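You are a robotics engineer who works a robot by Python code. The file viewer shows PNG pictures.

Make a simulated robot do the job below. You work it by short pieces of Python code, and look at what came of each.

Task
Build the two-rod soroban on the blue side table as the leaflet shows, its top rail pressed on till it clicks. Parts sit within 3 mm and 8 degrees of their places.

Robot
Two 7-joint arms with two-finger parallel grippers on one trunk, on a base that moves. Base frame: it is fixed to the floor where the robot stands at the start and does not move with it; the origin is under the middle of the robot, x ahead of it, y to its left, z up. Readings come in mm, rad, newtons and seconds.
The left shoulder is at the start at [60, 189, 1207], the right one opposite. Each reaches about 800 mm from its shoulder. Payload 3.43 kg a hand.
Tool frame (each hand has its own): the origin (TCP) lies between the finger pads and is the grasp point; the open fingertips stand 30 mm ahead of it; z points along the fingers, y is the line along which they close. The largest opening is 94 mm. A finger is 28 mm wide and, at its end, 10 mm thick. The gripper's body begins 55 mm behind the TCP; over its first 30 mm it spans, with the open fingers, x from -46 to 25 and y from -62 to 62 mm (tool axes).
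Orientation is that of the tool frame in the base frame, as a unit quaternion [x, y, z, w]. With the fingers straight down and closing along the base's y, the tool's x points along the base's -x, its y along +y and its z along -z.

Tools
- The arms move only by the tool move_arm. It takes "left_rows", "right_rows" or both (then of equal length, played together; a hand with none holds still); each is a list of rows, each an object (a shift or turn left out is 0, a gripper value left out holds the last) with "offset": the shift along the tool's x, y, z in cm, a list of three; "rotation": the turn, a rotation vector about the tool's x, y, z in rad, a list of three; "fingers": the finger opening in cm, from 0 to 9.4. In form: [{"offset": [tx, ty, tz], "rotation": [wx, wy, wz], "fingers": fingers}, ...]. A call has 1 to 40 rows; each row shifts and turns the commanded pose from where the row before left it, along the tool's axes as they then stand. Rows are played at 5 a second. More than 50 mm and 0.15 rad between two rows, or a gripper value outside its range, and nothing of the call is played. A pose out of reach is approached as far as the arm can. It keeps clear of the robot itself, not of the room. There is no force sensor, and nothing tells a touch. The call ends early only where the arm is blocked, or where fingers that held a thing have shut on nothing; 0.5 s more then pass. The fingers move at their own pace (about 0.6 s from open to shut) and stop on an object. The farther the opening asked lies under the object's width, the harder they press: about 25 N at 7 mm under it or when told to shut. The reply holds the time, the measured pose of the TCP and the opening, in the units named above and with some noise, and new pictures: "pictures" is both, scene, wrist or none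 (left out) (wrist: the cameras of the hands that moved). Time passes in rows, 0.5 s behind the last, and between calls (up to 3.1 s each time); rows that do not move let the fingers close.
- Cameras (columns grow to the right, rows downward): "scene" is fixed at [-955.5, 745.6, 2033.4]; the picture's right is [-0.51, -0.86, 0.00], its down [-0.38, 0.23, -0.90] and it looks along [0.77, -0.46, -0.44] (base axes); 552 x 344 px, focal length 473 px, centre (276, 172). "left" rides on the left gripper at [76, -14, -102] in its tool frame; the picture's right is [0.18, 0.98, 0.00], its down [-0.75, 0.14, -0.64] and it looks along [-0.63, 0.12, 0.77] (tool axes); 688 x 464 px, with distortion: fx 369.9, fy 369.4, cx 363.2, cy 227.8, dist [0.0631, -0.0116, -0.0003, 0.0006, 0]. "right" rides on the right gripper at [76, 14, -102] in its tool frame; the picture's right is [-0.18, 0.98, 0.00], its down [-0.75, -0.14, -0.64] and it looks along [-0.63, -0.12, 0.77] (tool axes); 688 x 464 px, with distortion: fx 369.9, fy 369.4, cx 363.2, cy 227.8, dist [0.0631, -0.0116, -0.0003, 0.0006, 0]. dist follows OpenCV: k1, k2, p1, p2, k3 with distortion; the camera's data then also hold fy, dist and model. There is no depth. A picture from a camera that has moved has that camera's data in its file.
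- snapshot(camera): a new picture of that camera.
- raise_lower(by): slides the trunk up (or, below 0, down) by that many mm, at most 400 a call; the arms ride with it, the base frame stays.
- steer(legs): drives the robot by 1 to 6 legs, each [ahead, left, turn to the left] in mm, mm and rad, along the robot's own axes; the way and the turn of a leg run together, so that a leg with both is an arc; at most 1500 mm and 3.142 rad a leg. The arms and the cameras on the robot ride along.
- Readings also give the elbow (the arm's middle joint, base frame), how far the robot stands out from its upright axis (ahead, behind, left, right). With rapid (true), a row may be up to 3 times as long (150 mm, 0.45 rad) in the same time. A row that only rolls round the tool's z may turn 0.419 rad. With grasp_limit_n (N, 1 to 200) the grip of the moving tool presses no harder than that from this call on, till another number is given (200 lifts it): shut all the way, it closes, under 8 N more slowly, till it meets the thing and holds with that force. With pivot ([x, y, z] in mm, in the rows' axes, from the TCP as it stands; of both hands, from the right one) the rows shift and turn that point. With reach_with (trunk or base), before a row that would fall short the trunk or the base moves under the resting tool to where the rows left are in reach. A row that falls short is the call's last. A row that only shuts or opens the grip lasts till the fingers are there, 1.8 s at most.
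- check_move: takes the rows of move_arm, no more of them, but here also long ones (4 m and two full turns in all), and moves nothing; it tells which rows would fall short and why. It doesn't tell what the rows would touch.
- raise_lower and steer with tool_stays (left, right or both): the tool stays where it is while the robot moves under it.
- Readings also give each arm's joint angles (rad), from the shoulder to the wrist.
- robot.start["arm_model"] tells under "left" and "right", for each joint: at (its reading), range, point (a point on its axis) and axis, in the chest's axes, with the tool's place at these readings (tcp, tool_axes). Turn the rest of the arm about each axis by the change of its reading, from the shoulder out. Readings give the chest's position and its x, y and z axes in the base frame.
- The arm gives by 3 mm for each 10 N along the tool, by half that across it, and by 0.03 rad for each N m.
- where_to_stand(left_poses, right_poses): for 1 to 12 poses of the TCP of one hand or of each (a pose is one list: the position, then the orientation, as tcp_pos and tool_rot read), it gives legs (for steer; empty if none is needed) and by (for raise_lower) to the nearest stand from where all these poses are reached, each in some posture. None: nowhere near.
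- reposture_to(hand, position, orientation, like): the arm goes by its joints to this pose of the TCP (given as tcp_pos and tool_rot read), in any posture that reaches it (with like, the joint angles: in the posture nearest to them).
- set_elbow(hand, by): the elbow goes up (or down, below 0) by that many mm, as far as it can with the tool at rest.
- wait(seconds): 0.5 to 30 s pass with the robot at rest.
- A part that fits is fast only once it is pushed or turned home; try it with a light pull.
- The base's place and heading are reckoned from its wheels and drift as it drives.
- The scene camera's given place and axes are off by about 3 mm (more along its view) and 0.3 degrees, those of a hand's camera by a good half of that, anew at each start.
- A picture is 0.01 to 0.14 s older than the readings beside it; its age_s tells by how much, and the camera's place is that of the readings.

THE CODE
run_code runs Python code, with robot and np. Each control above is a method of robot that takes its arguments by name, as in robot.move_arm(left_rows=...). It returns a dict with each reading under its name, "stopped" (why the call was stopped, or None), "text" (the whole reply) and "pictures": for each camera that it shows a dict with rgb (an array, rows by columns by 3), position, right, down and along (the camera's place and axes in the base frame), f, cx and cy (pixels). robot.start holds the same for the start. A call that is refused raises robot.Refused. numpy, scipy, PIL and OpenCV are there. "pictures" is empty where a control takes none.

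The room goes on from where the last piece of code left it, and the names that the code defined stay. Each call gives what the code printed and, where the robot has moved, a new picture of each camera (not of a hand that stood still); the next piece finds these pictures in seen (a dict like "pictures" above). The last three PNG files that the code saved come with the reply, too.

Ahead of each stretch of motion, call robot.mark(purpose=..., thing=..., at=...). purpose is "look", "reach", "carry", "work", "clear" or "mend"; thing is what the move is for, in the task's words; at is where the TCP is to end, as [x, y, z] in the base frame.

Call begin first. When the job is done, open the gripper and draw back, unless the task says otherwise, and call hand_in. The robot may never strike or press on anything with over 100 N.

Request:
begin()

```text
The code runs in /workdir/runs/start0.
t: 0.0
left_tcp_pos: [512.5, 237.9, 955.6]
left_tool_rot: [0.0, 1.0, -0.001, -0.001]
left_opening: 93.9
left_joint angles: [0.108, 0.834, 0.199, 1.504, 0.0, 0.602, -0.108]
left_elbow: [328.6, 218.5, 1363.2]
right_tcp_pos: [323.4, -132.9, 967.4]
right_tool_rot: [-0.001, 1.0, 0.0, 0.0]
right_opening: 93.8
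right_joint angles: [-0.209, 0.328, 0.52, 2.145, -0.002, 0.148, 0.209]
right_elbow: [248.5, -147.0, 1437.2]
trunk travel left (down, up): [-779.0, 211.0]
robot x, y, heading: [3.4, 0.9, 0.001]
stands out: [559.0, 230.0, 300.0, 266.0]
chest position: [2.3, 0.9, 1205.8]
chest axes: [[1.0, 0.0, -0.0019], [0.0, 1.0, -0.0003], [0.0019, 0.0003, 1.0]]
at 0 s; pictures: scene, right, left
```

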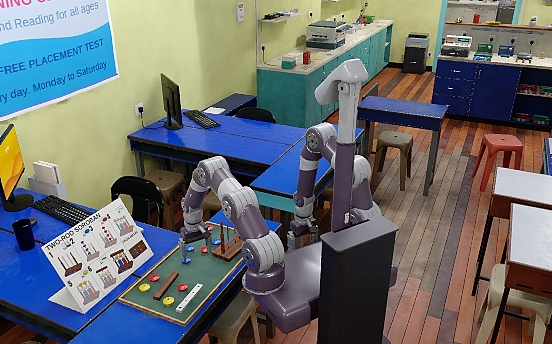

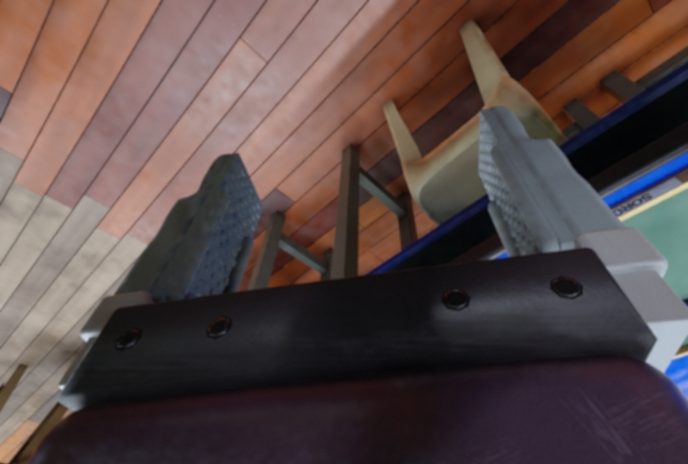

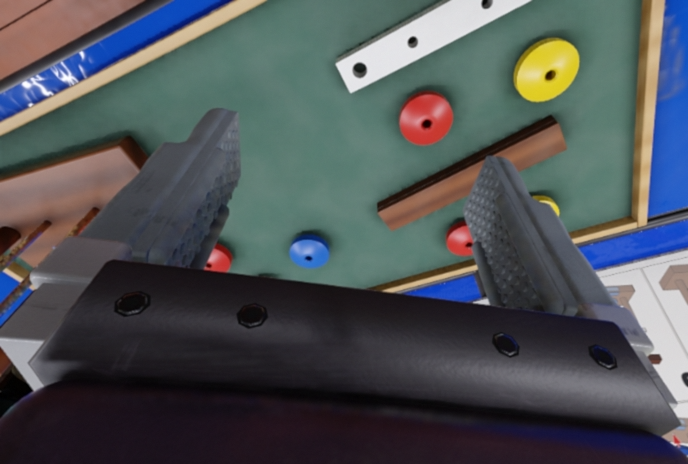

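```python
from PIL import Image
import cv2, json
print(robot.start.keys())
for k,v in robot.start.items():
    if k not in('pictures','text'): print(k,v)
P=robot.start['pictures']
for c in P: print(c,{k:v for k,v in P[c].items() if k!='rgb'})
im=Image.fromarray(P['scene']['rgb'])
im.crop((30,185,170,325)).resize((1120,1120),Image.LANCZOS).save('a.png')
im.crop((110,205,270,335)).resize((1280,1040),Image.LANCZOS).save('b.png')
Image.fromarray(P['left']['rgb']).resize((1376,928),Image.LANCZOS).save('c.png')
```

```text
dict_keys(['stopped', 'text', 't', 'left_tcp_pos', 'left_tool_rot', 'left_opening', 'left_joint angles', 'left_elbow', 'right_tcp_pos', 'right_tool_rot', 'right_opening', 'right_joint angles', 'right_elbow', 'trunk travel left (down, up)', 'robot x, y, heading', 'stands out', 'chest position', 'chest axes', 'pictures', 'arm_model'])
stopped None
t 0.0
left_tcp_pos [512.5, 237.9, 955.6]
left_tool_rot [0.0, 1.0, -0.001, -0.001]
left_opening 93.9
left_joint angles [0.108, 0.834, 0.199, 1.504, 0.0, 0.602, -0.108]
left_elbow [328.6, 218.5, 1363.2]
right_tcp_pos [323.4, -132.9, 967.4]
right_tool_rot [-0.001, 1.0, 0.0, 0.0]
right_opening 93.8
right_joint angles [-0.209, 0.328, 0.52, 2.145, -0.002, 0.148, 0.209]
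right_elbow [248.5, -147.0, 1437.2]
trunk travel left (down, up) [-779.0, 211.0]
robot x, y, heading [3.4, 0.9, 0.001]
stands out [559.0, 230.0, 300.0, 266.0]
chest position [2.3, 0.9, 1205.8]
chest axes [[1.0, 0.0, -0.0019], [0.0, 1.0, -0.0003], [0.0019, 0.0003, 1.0]]
arm_model {'left': {'at': [0.10751, 0.83427, 0.19897, 1.505, 0.0, 0.60231, -0.10769], 'range': [[-2.25147, 2.25147], [-0.31416, 2.70526], [-0.45379, 1.65806], [0.03491, 2.56563], [-2.86234, 2.86234], [-2.00713, 0.95993], [-3.00197, 3.00197]], 'point': [[57.9, 188.5, -99.4], [57.8, 188.4, 0.6], [174.5, 201.0, 107.4], [327.6, 217.5, 159.2], [404.9, 225.9, 107.8], [509.0, 237.1, -43.5], [509.2, 237.2, -113.5]], 'axis': [[-0.0019, -0.0003, 1.0], [-0.1074, 0.9942, 0.0001], [-0.1074, 0.9942, 0.0001], [-0.1074, 0.9942, 0.0001], [-0.5656, -0.0612, 0.8224], [-0.1074, 0.9942, 0.0001], [-0.0028, -0.0004, 1.0]], 'slides': [False, False, False, False, False, False, False], 'tcp': [509.6, 237.2, -248.5], 'tool_axes': [[-1.0, 0.0001, -0.0028], [0.0001, 1.0, 0.0004], [0.0028, 0.0004, -1.0]]}, 'right': {'at': [-0.20892, 0.32847, 0.52046, 2.14431, -0.00105, 0.14748, 0.20961], 'range': [[-2.25147, 2.25147], [-0.31416, 2.70526], [-0.45379, 1.65806], [0.03491, 2.56563], [-2.86234, 2.86234], [-2.00713, 0.95993], [-3.00197, 3.00197]], 'point': [[57.9, -189.2, -99.6], [57.8, -189.2, 0.4], [107.6, -178.7, 150.8], [246.4, -149.3, 230.0], [292.6, -139.5, 149.6], [319.6, -133.8, -32.3], [319.8, -133.7, -102.3]], 'axis': [[0.0019, 0.0003, -1.0], [-0.2073, 0.9783, 0.0], [-0.2073, 0.9783, 0.0], [-0.2073, 0.9783, 0.0], [0.1465, 0.031, -0.9887], [-0.2083, 0.9781, -0.0002], [0.0028, 0.0004, -1.0]], 'slides': [False, False, False, False, False, False, False], 'tcp': [320.2, -133.7, -237.3], 'tool_axes': [[-1.0, -0.0001, -0.0028], [-0.0001,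 1.0, 0.0004], [0.0028, 0.0004, -1.0]]}}
scene {'position': array([-955.5,  745.6, 2033.4]), 'right': array([-0.5145, -0.8575,  0.    ]), 'down': array([-0.377 ,  0.2262, -0.8982]), 'along': array([ 0.7702, -0.4621, -0.4396]), 'f': 472.6, 'cx': 276.0, 'cy': 172.0, 'age_s': 0.094}
right {'position': array([ 246.4, -118.7, 1070.4]), 'right': array([ 1.843e-01,  9.828e-01, -6.000e-04]), 'down': array([ 0.7534, -0.1409,  0.6422]), 'along': array([ 0.6312, -0.1187, -0.7665]), 'f': 369.9, 'cx': 363.2, 'cy': 227.8, 'fy': 369.4, 'dist': array([ 0.0631, -0.0116, -0.0003,  0.0006,  0.    ]), 'model': 'radial', 'age_s': 0.036}
left {'position': array([ 437.1,  223. , 1058.9]), 'right': array([-0.1833,  0.9831, -0.0015]), 'down': array([0.7532, 0.1413, 0.6425]), 'along': array([ 0.6317,  0.1167, -0.7663]), 'f': 369.9, 'cx': 363.2, 'cy': 227.8, 'fy': 369.4, 'dist': array([ 0.0631, -0.0116, -0.0003,  0.0006,  0.    ]), 'model': 'radial', 'age_s': 0.051}
at 0 s; pictures: a.png, b.png, c.png
```

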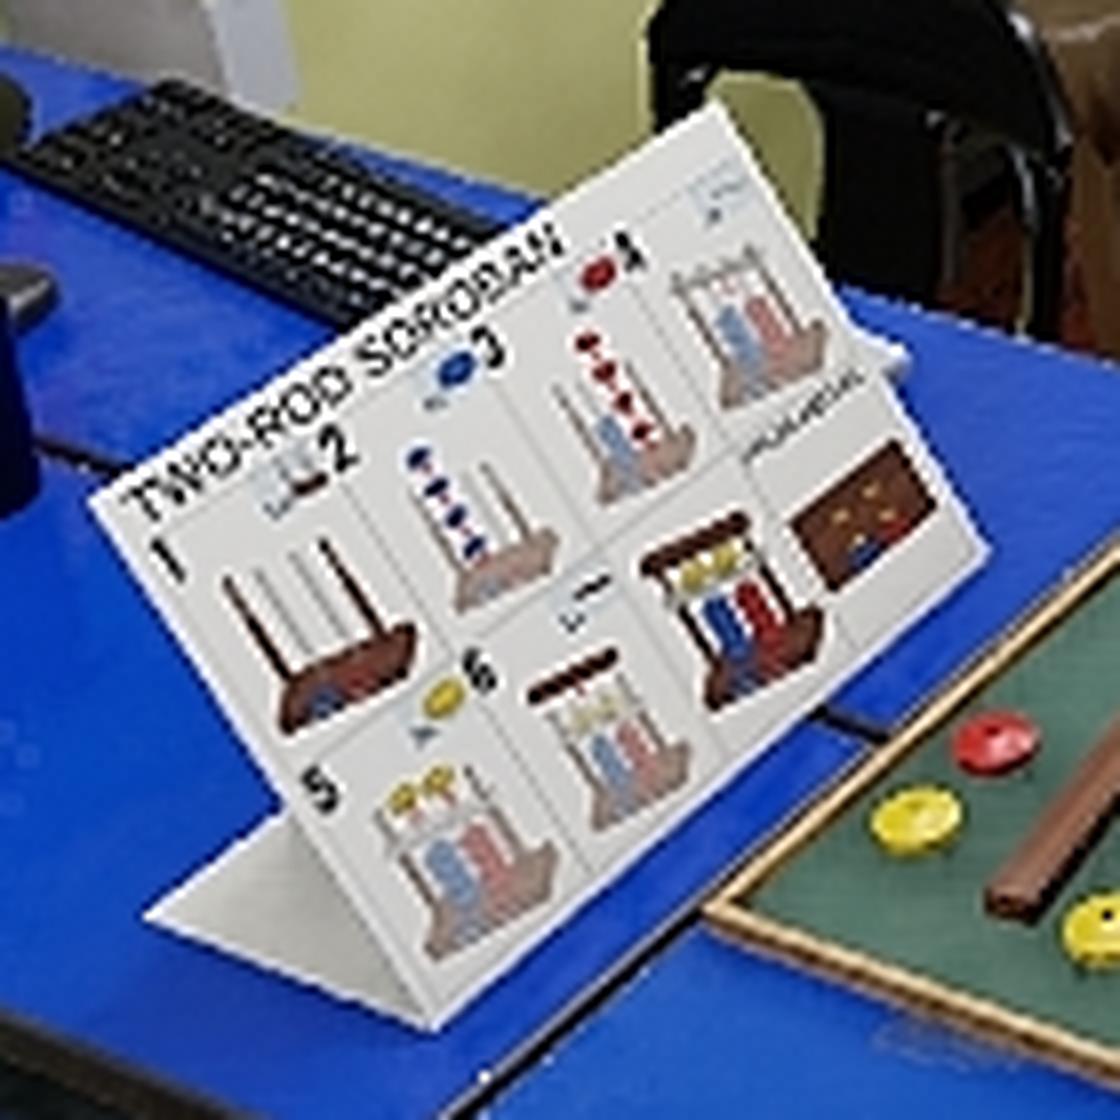

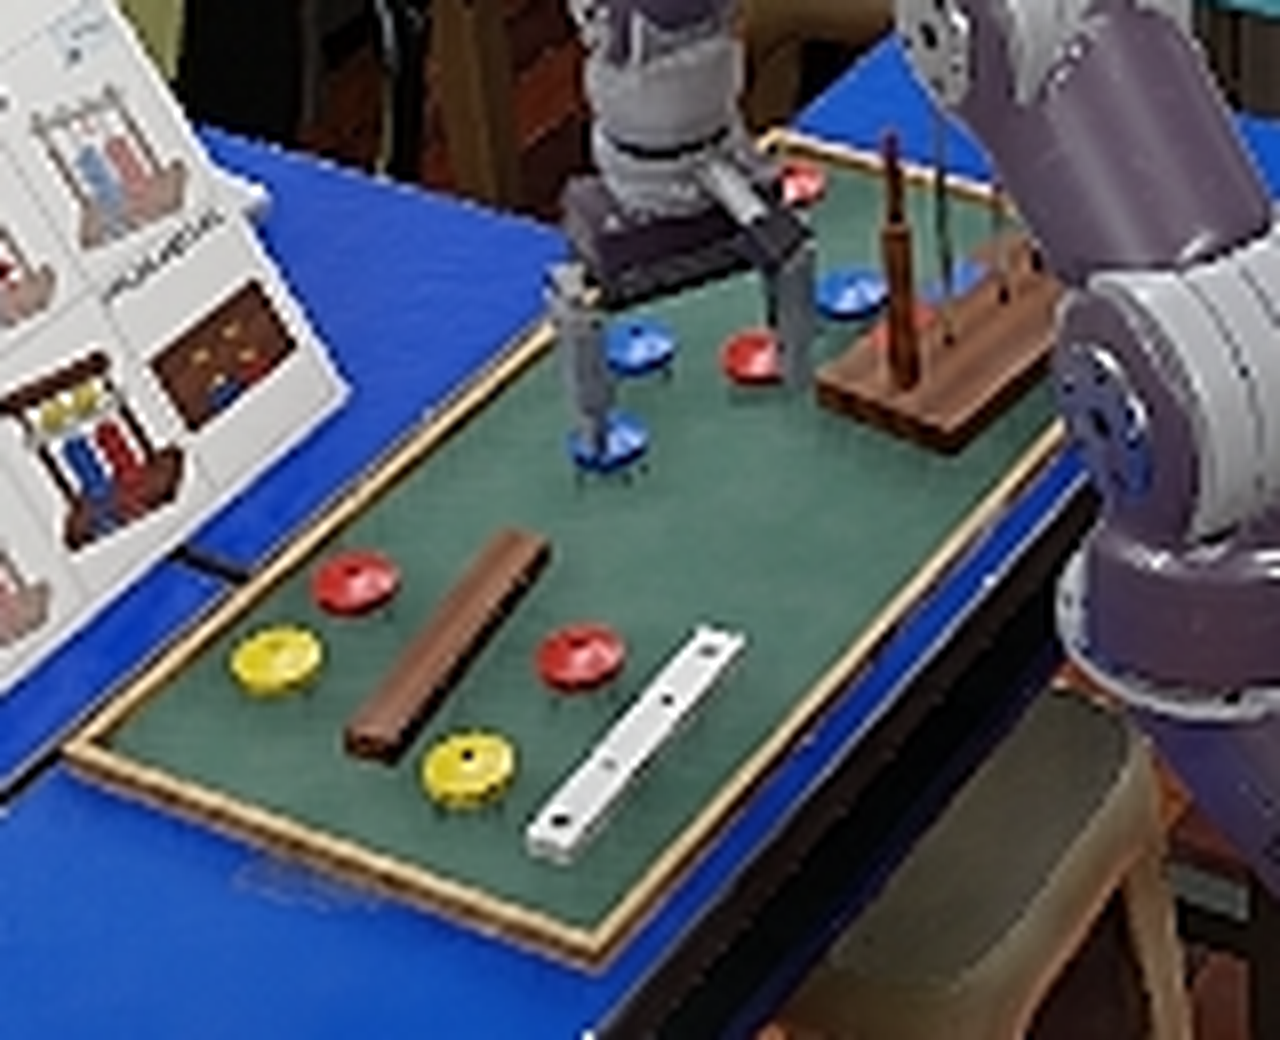

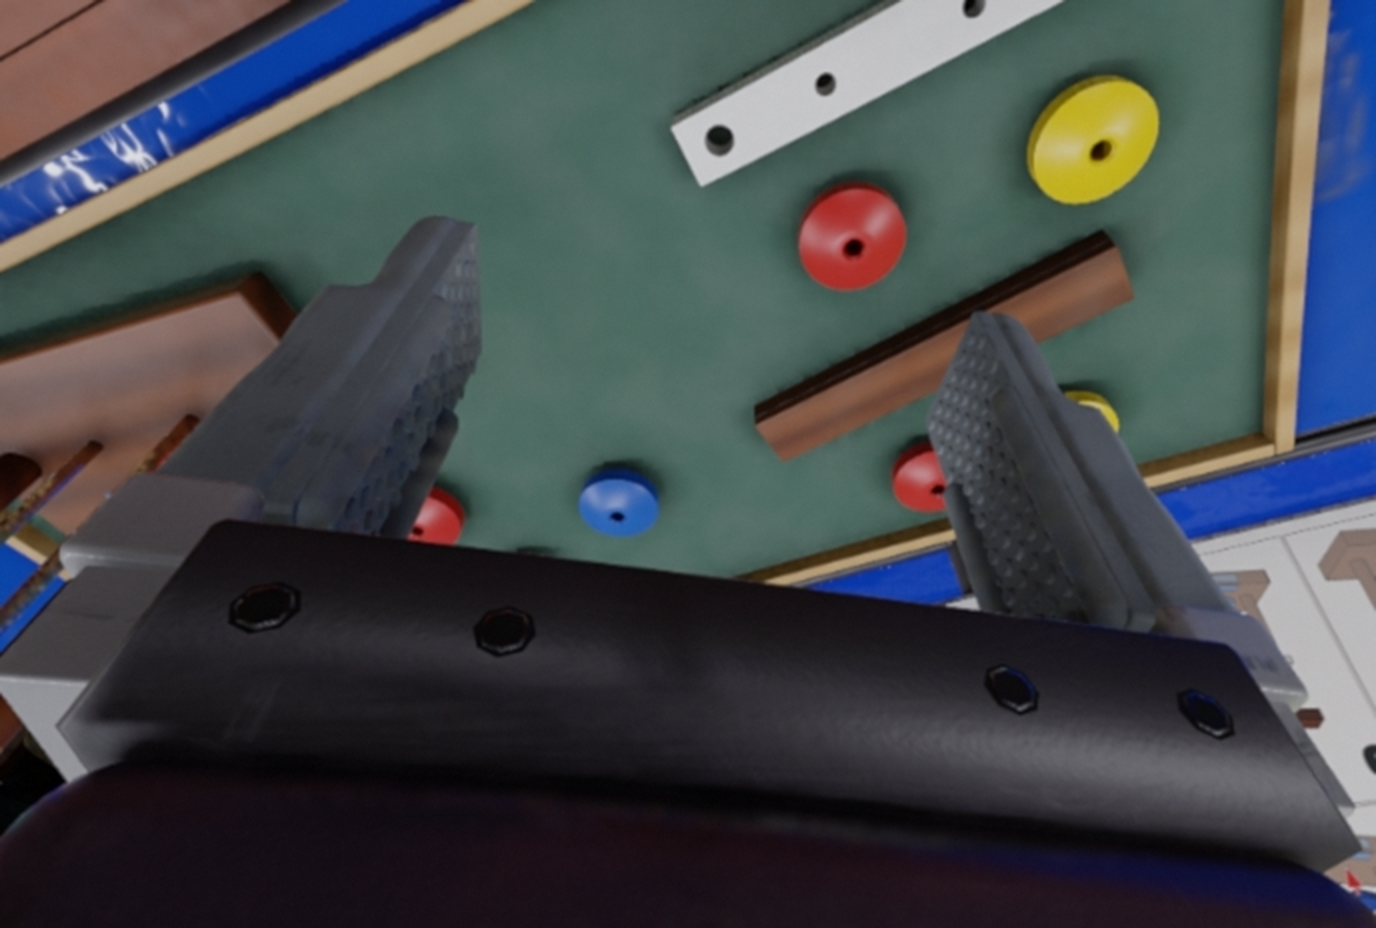

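```python
from scipy.spatial.transform import Rotation as R
def ray(cam,u,v):
    if 'dist' in cam:
        K=np.array([[cam['f'],0,cam['cx']],[0,cam['fy'],cam['cy']],[0,0,1]])
        x,y=cv2.undistortPoints(np.array([[[u,v]]],float),K,np.array(cam['dist'],float))[0,0]
    else:
        x,y=(u-cam['cx'])/cam['f'],(v-cam['cy'])/cam['f']
    d=np.array(cam['along'])+x*np.array(cam['right'])+y*np.array(cam['down'])
    return np.array(cam['position'],float),d/np.linalg.norm(d)
def atz(cam,u,v,z):
    o,d=ray(cam,u,v); return o+d*(z-o[2])/d[2]
def proj(cam,p):
    p=np.atleast_2d(p)-np.array(cam['position'])
    q=np.stack([p@cam['right'],p@cam['down'],p@cam['along']],1)
    if 'dist' in cam:
        K=np.array([[cam['f'],0,cam['cx']],[0,cam['fy'],cam['cy']],[0,0,1]])
        return cv2.projectPoints(q,np.zeros(3),np.zeros(3),K,np.array(cam['dist'],float))[0][:,0]
    return np.stack([cam['cx']+cam['f']*q[:,0]/q[:,2],cam['cy']+cam['f']*q[:,1]/q[:,2]],1)
def tri(rs):
    A=np.zeros((3,3));b=np.zeros(3)
    for o,d in rs:
        M=np.eye(3)-np.outer(d,d);A+=M;b+=M@o
    p=np.linalg.solve(A,b)
    return p,[float(np.linalg.norm(np.cross(p-o,d))) for o,d in rs]
S0=P['scene'];L0=P['left']
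def sb(x,y): return (110+x/8-.5,205+y/8-.5)
pairs={'red':((580,645),(853,246)),'yel':((468,756),(1101,150)),'hole':((709,651),(719,140)),'hole2':((667,699),(825,83)),'hole3':((610,763),(973,6)),'blue':((610,432),(617,516)),'red2':((355,570),(938,489)),'corner':((70,748),(1283,448))}
for k,(a,b) in pairs.items():
    print(k,tri([ray(S0,*sb(*a)),ray(L0,b[0]/2-.5,b[1]/2-.5)]))
acc=[]
for i in range(12):
    r=robot.snapshot(camera='scene'); acc.append(r['pictures']['scene']['rgb'].astype(float))
print(r['t'] if 't' in r else r.keys())
av=np.mean(acc,0).astype(np.uint8)
S0av=av
im=Image.fromarray(av)
# rectify leaflet
src=np.float32([[30+88/8,185+497/8],[30+715/8,185+102/8],[30+990/8,185+550/8],[30+435/8,185+1030/8]])-.5
dst=np.float32([[0,0],[1400,0],[1400,1000],[0,1000]])
Image.fromarray(cv2.warpPerspective(av,cv2.getPerspectiveTransform(src,dst),(1400,1000),flags=cv2.INTER_CUBIC)).save('a.png')
im.crop((190,205,270,275)).resize((1280,1120),Image.LANCZOS).save('b.png')
```

```text
red (array([549.62439815, 292.04503428, 777.14360981]), [3.606517920251195, 3.606517920251085])
yel (array([499.32331959, 368.69951718, 777.36930524]), [3.6890732715300705, 3.6890732715299857])
hole (array([524.64426755, 233.10856855, 764.50555313]), [3.2275198765062694, 3.2275198765063995])
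hole2 (array([497.80397983, 266.65604756, 767.79715196]), [3.35200051288866, 3.352000512888559])
hole3 (array([466.98592099, 308.58013664, 768.92137987]), [3.2313007487369094, 3.23130074873679])
blue (array([712.25945234, 213.24710254, 779.1221072 ]), [5.316998326095393, 5.316998326095475])
red2 (array([662.62447865, 370.91875189, 781.72173659]), [3.621533026637733, 3.6215330266377155])
corner (array([617.12791255, 530.94048351, 768.40376168]), [3.4246274639970093, 3.424627463996782])
dict_keys(['stopped', 'text', 'taken', 'pictures'])
at 0 s; pictures: a.png, b.png
```

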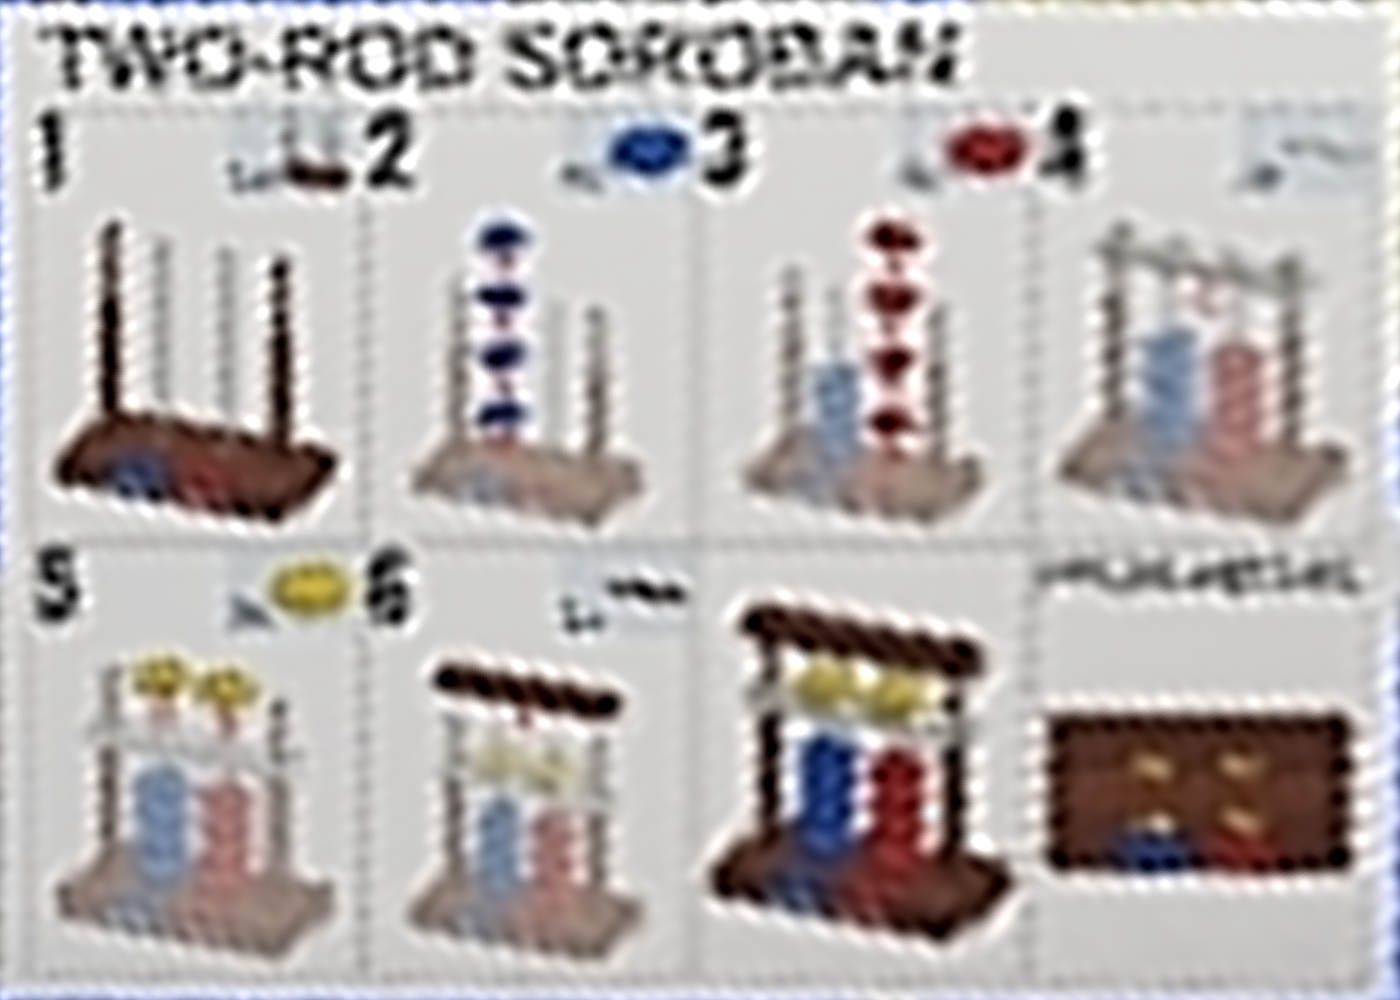

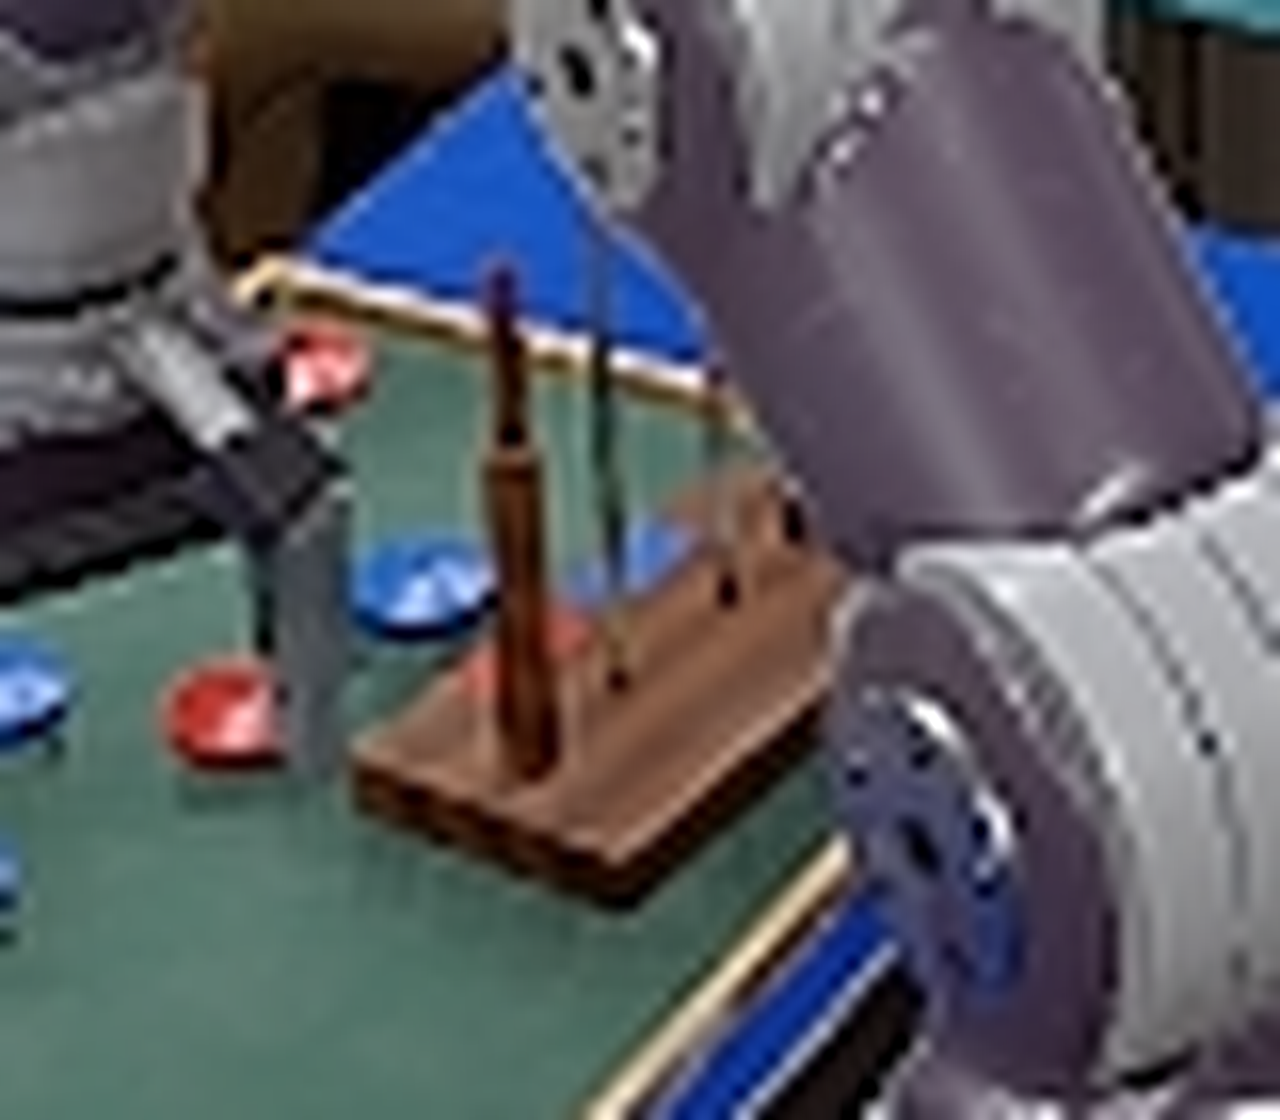

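```python
def topview(cam,rgb,z,x0,x1,y0,y1,s=2,grid=50):
    # picture up = +x, left = +y
    xs=np.arange(x1,x0,-1/s);ys=np.arange(y1,y0,-1/s)
    X,Y=np.meshgrid(xs,ys,indexing='ij')
    uv=proj(cam,np.stack([X.ravel(),Y.ravel(),np.full(X.size,z)],1)).reshape(*X.shape,2).astype(np.float32)
    o=cv2.remap(rgb,uv[...,0],uv[...,1],cv2.INTER_CUBIC)
    if grid:
        for x in range(int(np.ceil(x0/grid))*grid,x1,grid):
            r=int((x1-x)*s);o[r,::4]=255;cv2.putText(o,str(x),(0,r),0,.45,(255,255,0),1)
        for y in range(int(np.ceil(y0/grid))*grid+grid*(y0%grid==0),y1,grid):
            c=int((y1-y)*s);o[::4,c]=255;cv2.putText(o,str(y),(c,12),0,.45,(255,255,0),1)
    return o
Image.fromarray(topview(S0,S0av,772,251,1150,-300,650,1.3)).save('a.png')
def sc(x,y): return (190+x/16-.5,205+y/16-.5)
for k,p in dict(post=(530,770),rodR=(618,683),rodB=(725,595),post2=(800,535),c1=(350,755),c2=(620,862),blue=(420,575),red=(235,700),red4=(315,362)).items():
    print(k,atz(S0,*sc(*p),774))
b=atz(S0,*sc(530,770),774)
for z in range(860,960,10):print(z,(proj(S0,[b[0],b[1],z])[0]+.5-[190,205])*16)
```

```text
post [667.5078589   51.63883807 774.        ]
rodR [692.73454608  12.12412768 774.        ]
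rodB [716.48379414 -33.78825134 774.        ]
post2 [732.87010474 -66.58343242 774.        ]
c1 [700.09064266  92.0850242  774.        ]
c2 [615.7896626  48.6510303 774.       ]
blue [771.53977174  38.1035841  774.        ]
red [741.36255574 109.33436939 774.        ]
red4 [892.90589985  18.02696326 774.        ]
860 [514.36899237 513.1958419 ]
870 [512.53295917 482.75791016]
880 [510.6891568  452.19118059]
890 [508.83753587 421.49483395]
900 [506.97804652 390.66804404]
910 [505.11063849 359.7099776 ]
920 [503.2352611  328.61979429]
930 [501.35186323 297.39664656]
940 [499.4603933  266.03967961]
950 [497.56079931 234.54803128]
at 0 s; pictures: a.png
```

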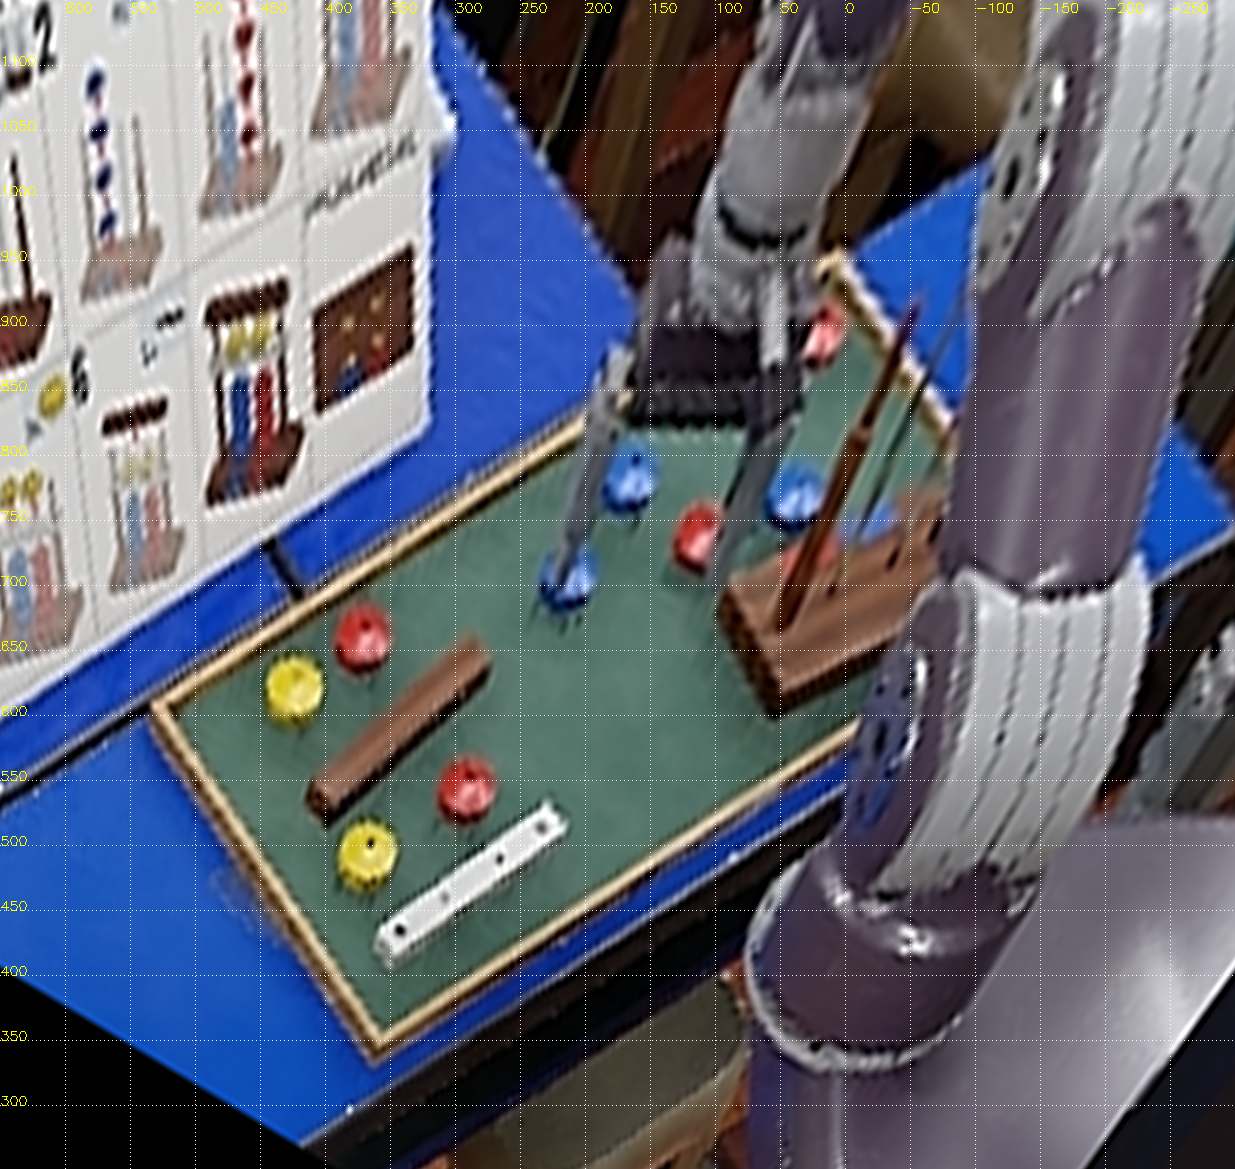

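```python
im.crop((150,150,430,344)).resize((1400,970),Image.LANCZOS).save('a.png')
R0=P['right']
Image.fromarray(np.clip(255*(R0['rgb']/255.)**0.6,0,255).astype(np.uint8)).resize((1376,928),Image.LANCZOS).save('b.png')
Image.fromarray(topview(R0,R0['rgb'],0,51,1350,-800,650,0.8,100)).save('c.png')
```

```text
at 0 s; pictures: a.png, b.png, c.png
```

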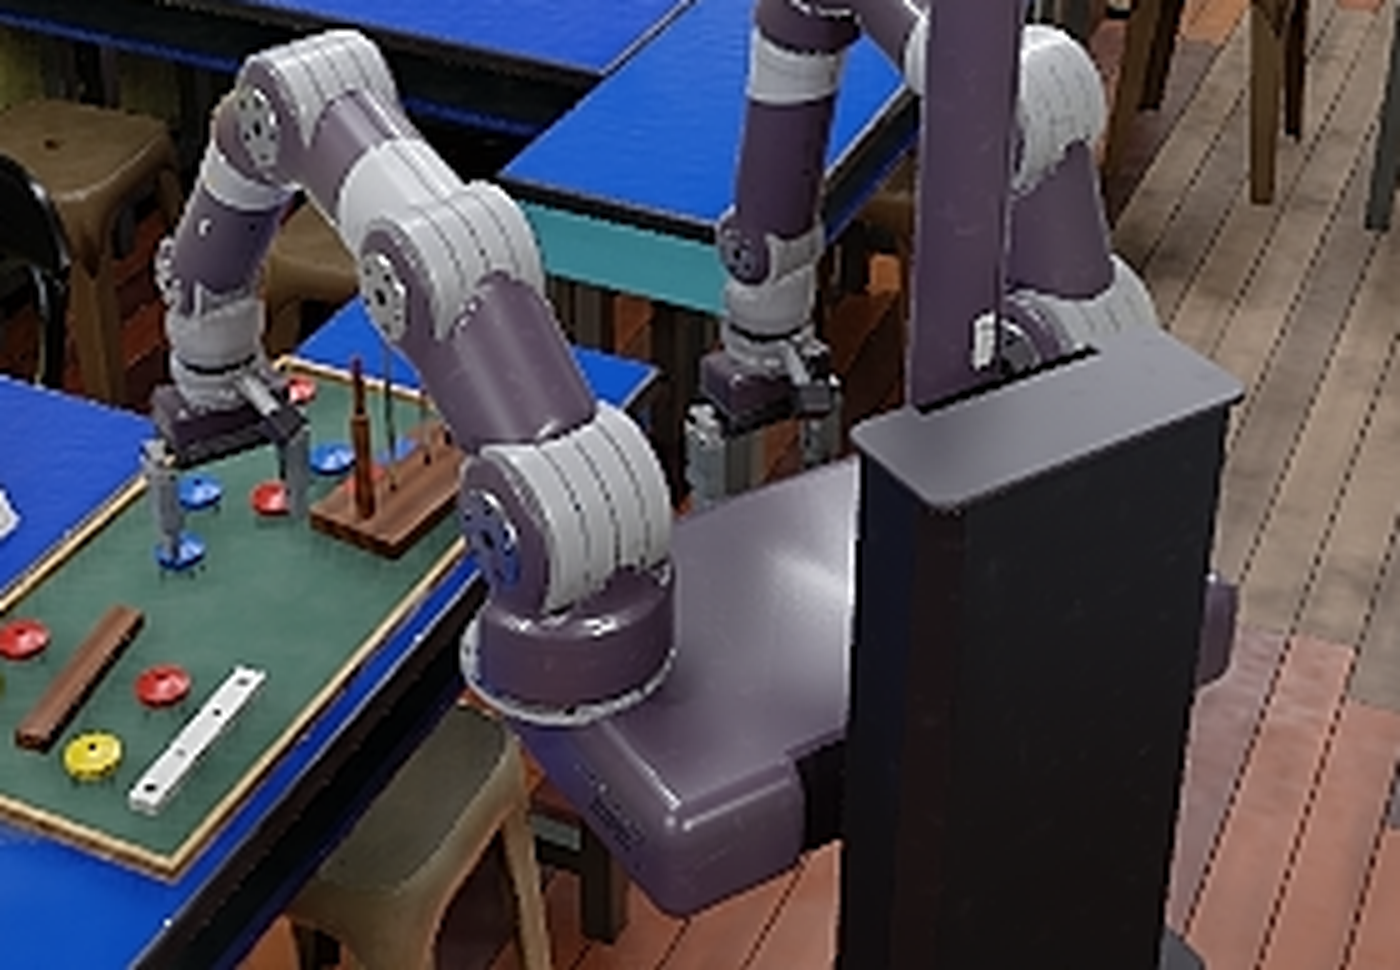

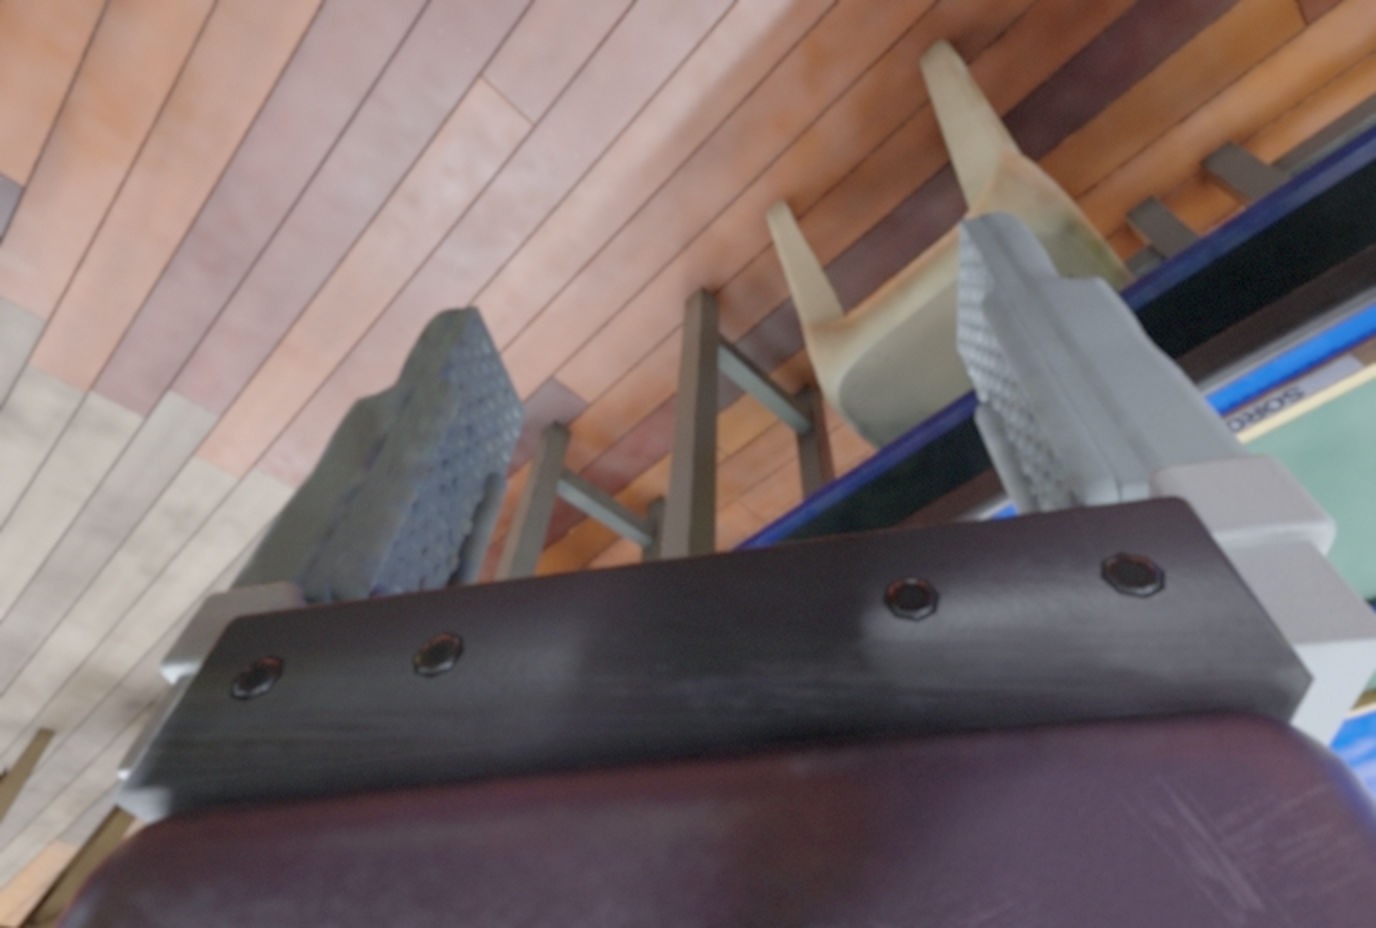

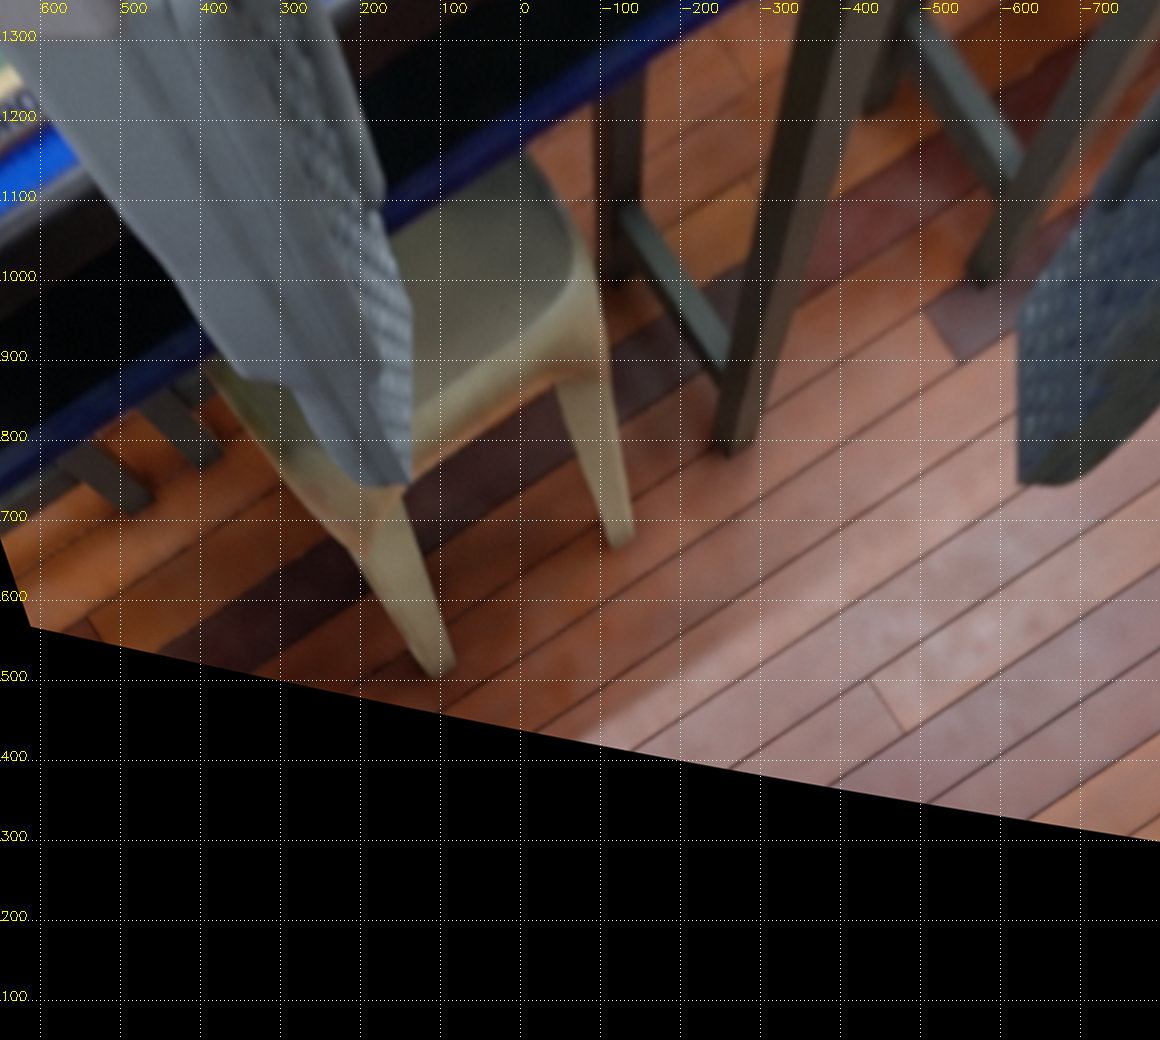

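```python
def down(yaw):
    # tool pointing down; yaw=0: tool x = -X (camera on -X side); rotate about world z by yaw
    return R.from_euler('z',yaw)*R.from_quat([0,1,0,0])
th=0.575
n=np.array([np.cos(th),np.sin(th),0]);t=np.array([-np.sin(th),np.cos(th),0])
def pose(x,y,z,yaw): return [x,y,z]+list(down(yaw).as_quat())
yr=th+np.pi/2; yl=th-np.pi/2
def ws(**k):
    r=robot.where_to_stand(**k); print(r['text'])
    return r
rp=[pose(893,18,785,yr),pose(712,213,785,yr),pose(785,165,785,yr),pose(705,-10,980,yr)]
lp=[pose(662,371,785,yl),pose(620,425,785,yl),pose(480,288,785,yl),pose(705,-10,980,yl)]
ws(left_poses=lp,right_poses=rp)
ws(left_poses=lp+[pose(893,18,785,yl)])
for a in (780,820,860,900,950):
    p=n*a+t*-430;q=n*a+t*-50
    print(a);ws(right_poses=[pose(p[0],p[1],785,th)],left_poses=[pose(q[0],q[1],785,th)])
```

```text
legs: None
by: None
legs: [[375.0, -150.0, 0.0], [0.0, 0.0, -0.262]]
by: 0.0
780
legs: [[300.0, 375.0, 0.0]]
by: -200.0
820
legs: [[300.0, 375.0, 0.0], [0.0, 0.0, 0.262]]
by: -100.0
860
legs: [[375.0, 300.0, 0.0], [0.0, 0.0, 0.524]]
by: -100.0
900
legs: [[375.0, 300.0, 0.0], [0.0, 0.0, 0.524]]
by: -100.0
950
legs: [[375.0, 300.0, 0.0], [0.0, 0.0, 0.524]]
by: -200.0
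at 0 s; pictures: scene
```

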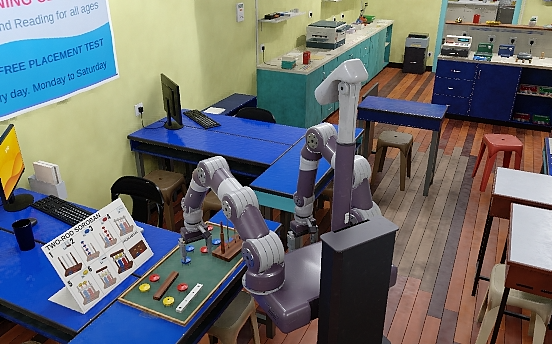

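```python
def snap(N=8,cam='left'):
    ps=[robot.snapshot(camera=cam)['pictures'][cam] for i in range(N)]
    c=dict(ps[-1])
    c['rgb']=np.mean([p['rgb'] for p in ps],0).round().astype(np.uint8)
    c['position']=np.mean([p['position'] for p in ps],0)
    M=np.mean([np.stack([p['right'],p['down'],p['along']],1) for p in ps],0)
    U,_,Vt=np.linalg.svd(M);M=U@Vt
    c['right'],c['down'],c['along']=M.T
    c['sd']=(np.std([p['position'] for p in ps],0),np.std([p['along'] for p in ps],0))
    return c
Lpre=snap(); print(Lpre['position'],Lpre['sd'])
tv=t.copy(); nv=n.copy()
goal=(100*nv-255*tv)[:2]-[3.4,.9]; a=-0.5
V=np.array([[np.sin(a)/a,-(1-np.cos(a))/a],[(1-np.cos(a))/a,np.sin(a)/a]])
uv=np.linalg.solve(V,goal);print(goal,uv)
robot.mark(purpose='reach',thing='soroban parts on the side table',at=[512,238,956])
r=robot.steer(legs=[[float(uv[0]),float(uv[1]),a]],tool_stays='left')
print(r['text']); last=r
```

```text
[ 437.1  223.  1058.9] (array([5.68434189e-14, 0.00000000e+00, 2.27373675e-13]), array([0.00000000e+00, 1.38777878e-17, 1.11022302e-16]))
[ 219.19710187 -160.51055805] [ 254.73899359 -102.35329596]
t: 6.4
left_tcp_pos: [517.9, 236.1, 954.8]
left_tool_rot: [0.005, 1.0, -0.002, 0.0]
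left_opening: 93.9
left_joint angles: [1.552, 0.454, 0.449, 2.046, 0.003, 0.195, -1.056]
left_elbow: [472.4, 161.7, 1421.1]
right_tcp_pos: [438.9, -434.1, 967.4]
right_tool_rot: [0.251, 0.968, -0.001, -0.002]
right_opening: 93.8
right_joint angles: [-0.208, 0.332, 0.52, 2.14, 0.0, 0.15, 0.208]
right_elbow: [366.5, -413.5, 1434.7]
trunk travel left (down, up): [-779.0, 211.0]
robot x, y, heading: [219.5, -159.9, -0.504]
stands out: [369.0, 250.0, 553.0, 265.0]
chest position: [222.4, -159.4, 1206.3]
chest axes: [[0.8739, -0.4861, -0.0005], [0.4861, 0.8739, -0.0012], [0.001, 0.0008, 1.0]]
at 6 s; pictures: scene, right, left
```

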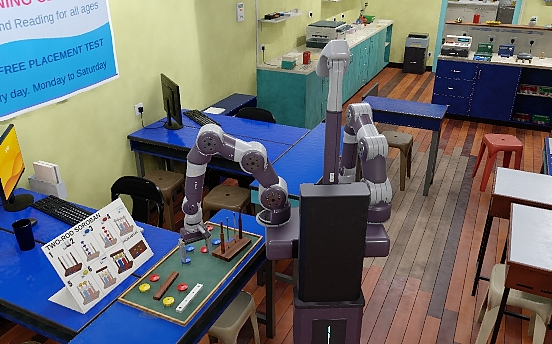

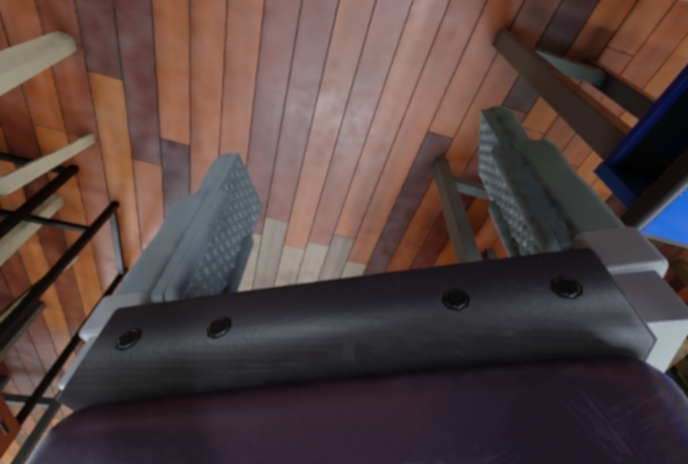

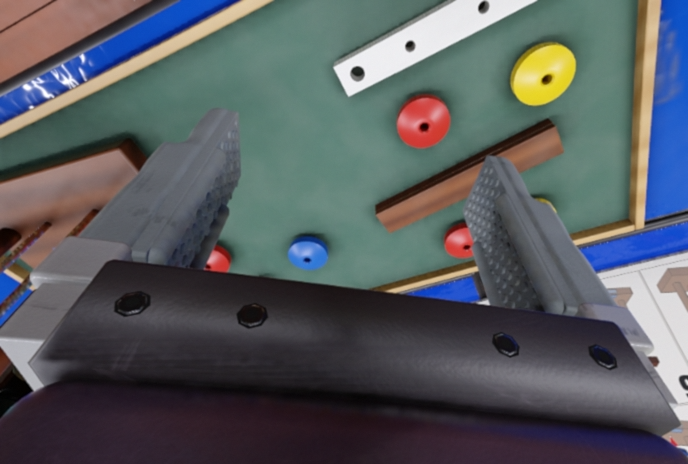

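```python
S1=snap(10,'scene'); V={}; V['v1']=snap()
im=Image.fromarray(S1['rgb'])
im.crop((190,200,270,270)).resize((1280,1120),Image.LANCZOS).save('b.png')
Image.fromarray(V['v1']['rgb']).resize((1376,928),Image.LANCZOS).save('c.png')
print({k:v for k,v in V['v1'].items() if k!='rgb'})
print({k:v for k,v in seen['left'].items() if k!='rgb'})
print(np.abs(V['v1']['rgb'].astype(float)-seen['left']['rgb']).mean())
```

```text
{'position': array([ 441.5,  222. , 1059.8]), 'right': array([-0.17653   ,  0.98428791, -0.00380397]), 'down': array([0.75549661, 0.13797193, 0.64045969]), 'along': array([ 0.63092157,  0.11018646, -0.76798236]), 'f': 369.9, 'cx': 363.2, 'cy': 227.8, 'fy': 369.4, 'dist': array([ 0.0631, -0.0116, -0.0003,  0.0006,  0.    ]), 'model': 'radial', 'age_s': 0.052, 'sd': (array([0., 0., 0.]), array([0.00000000e+00, 1.38777878e-17, 1.11022302e-16]))}
{'position': array([ 441.5,  222. , 1059.8]), 'right': array([-0.1765,  0.9843, -0.0038]), 'down': array([0.7555, 0.138 , 0.6405]), 'along': array([ 0.6309,  0.1102, -0.768 ]), 'f': 369.9, 'cx': 363.2, 'cy': 227.8, 'fy': 369.4, 'dist': array([ 0.0631, -0.0116, -0.0003,  0.0006,  0.    ]), 'model': 'radial', 'age_s': 0.052}
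6.3377386978749
at 6 s; pictures: b.png, c.png
```

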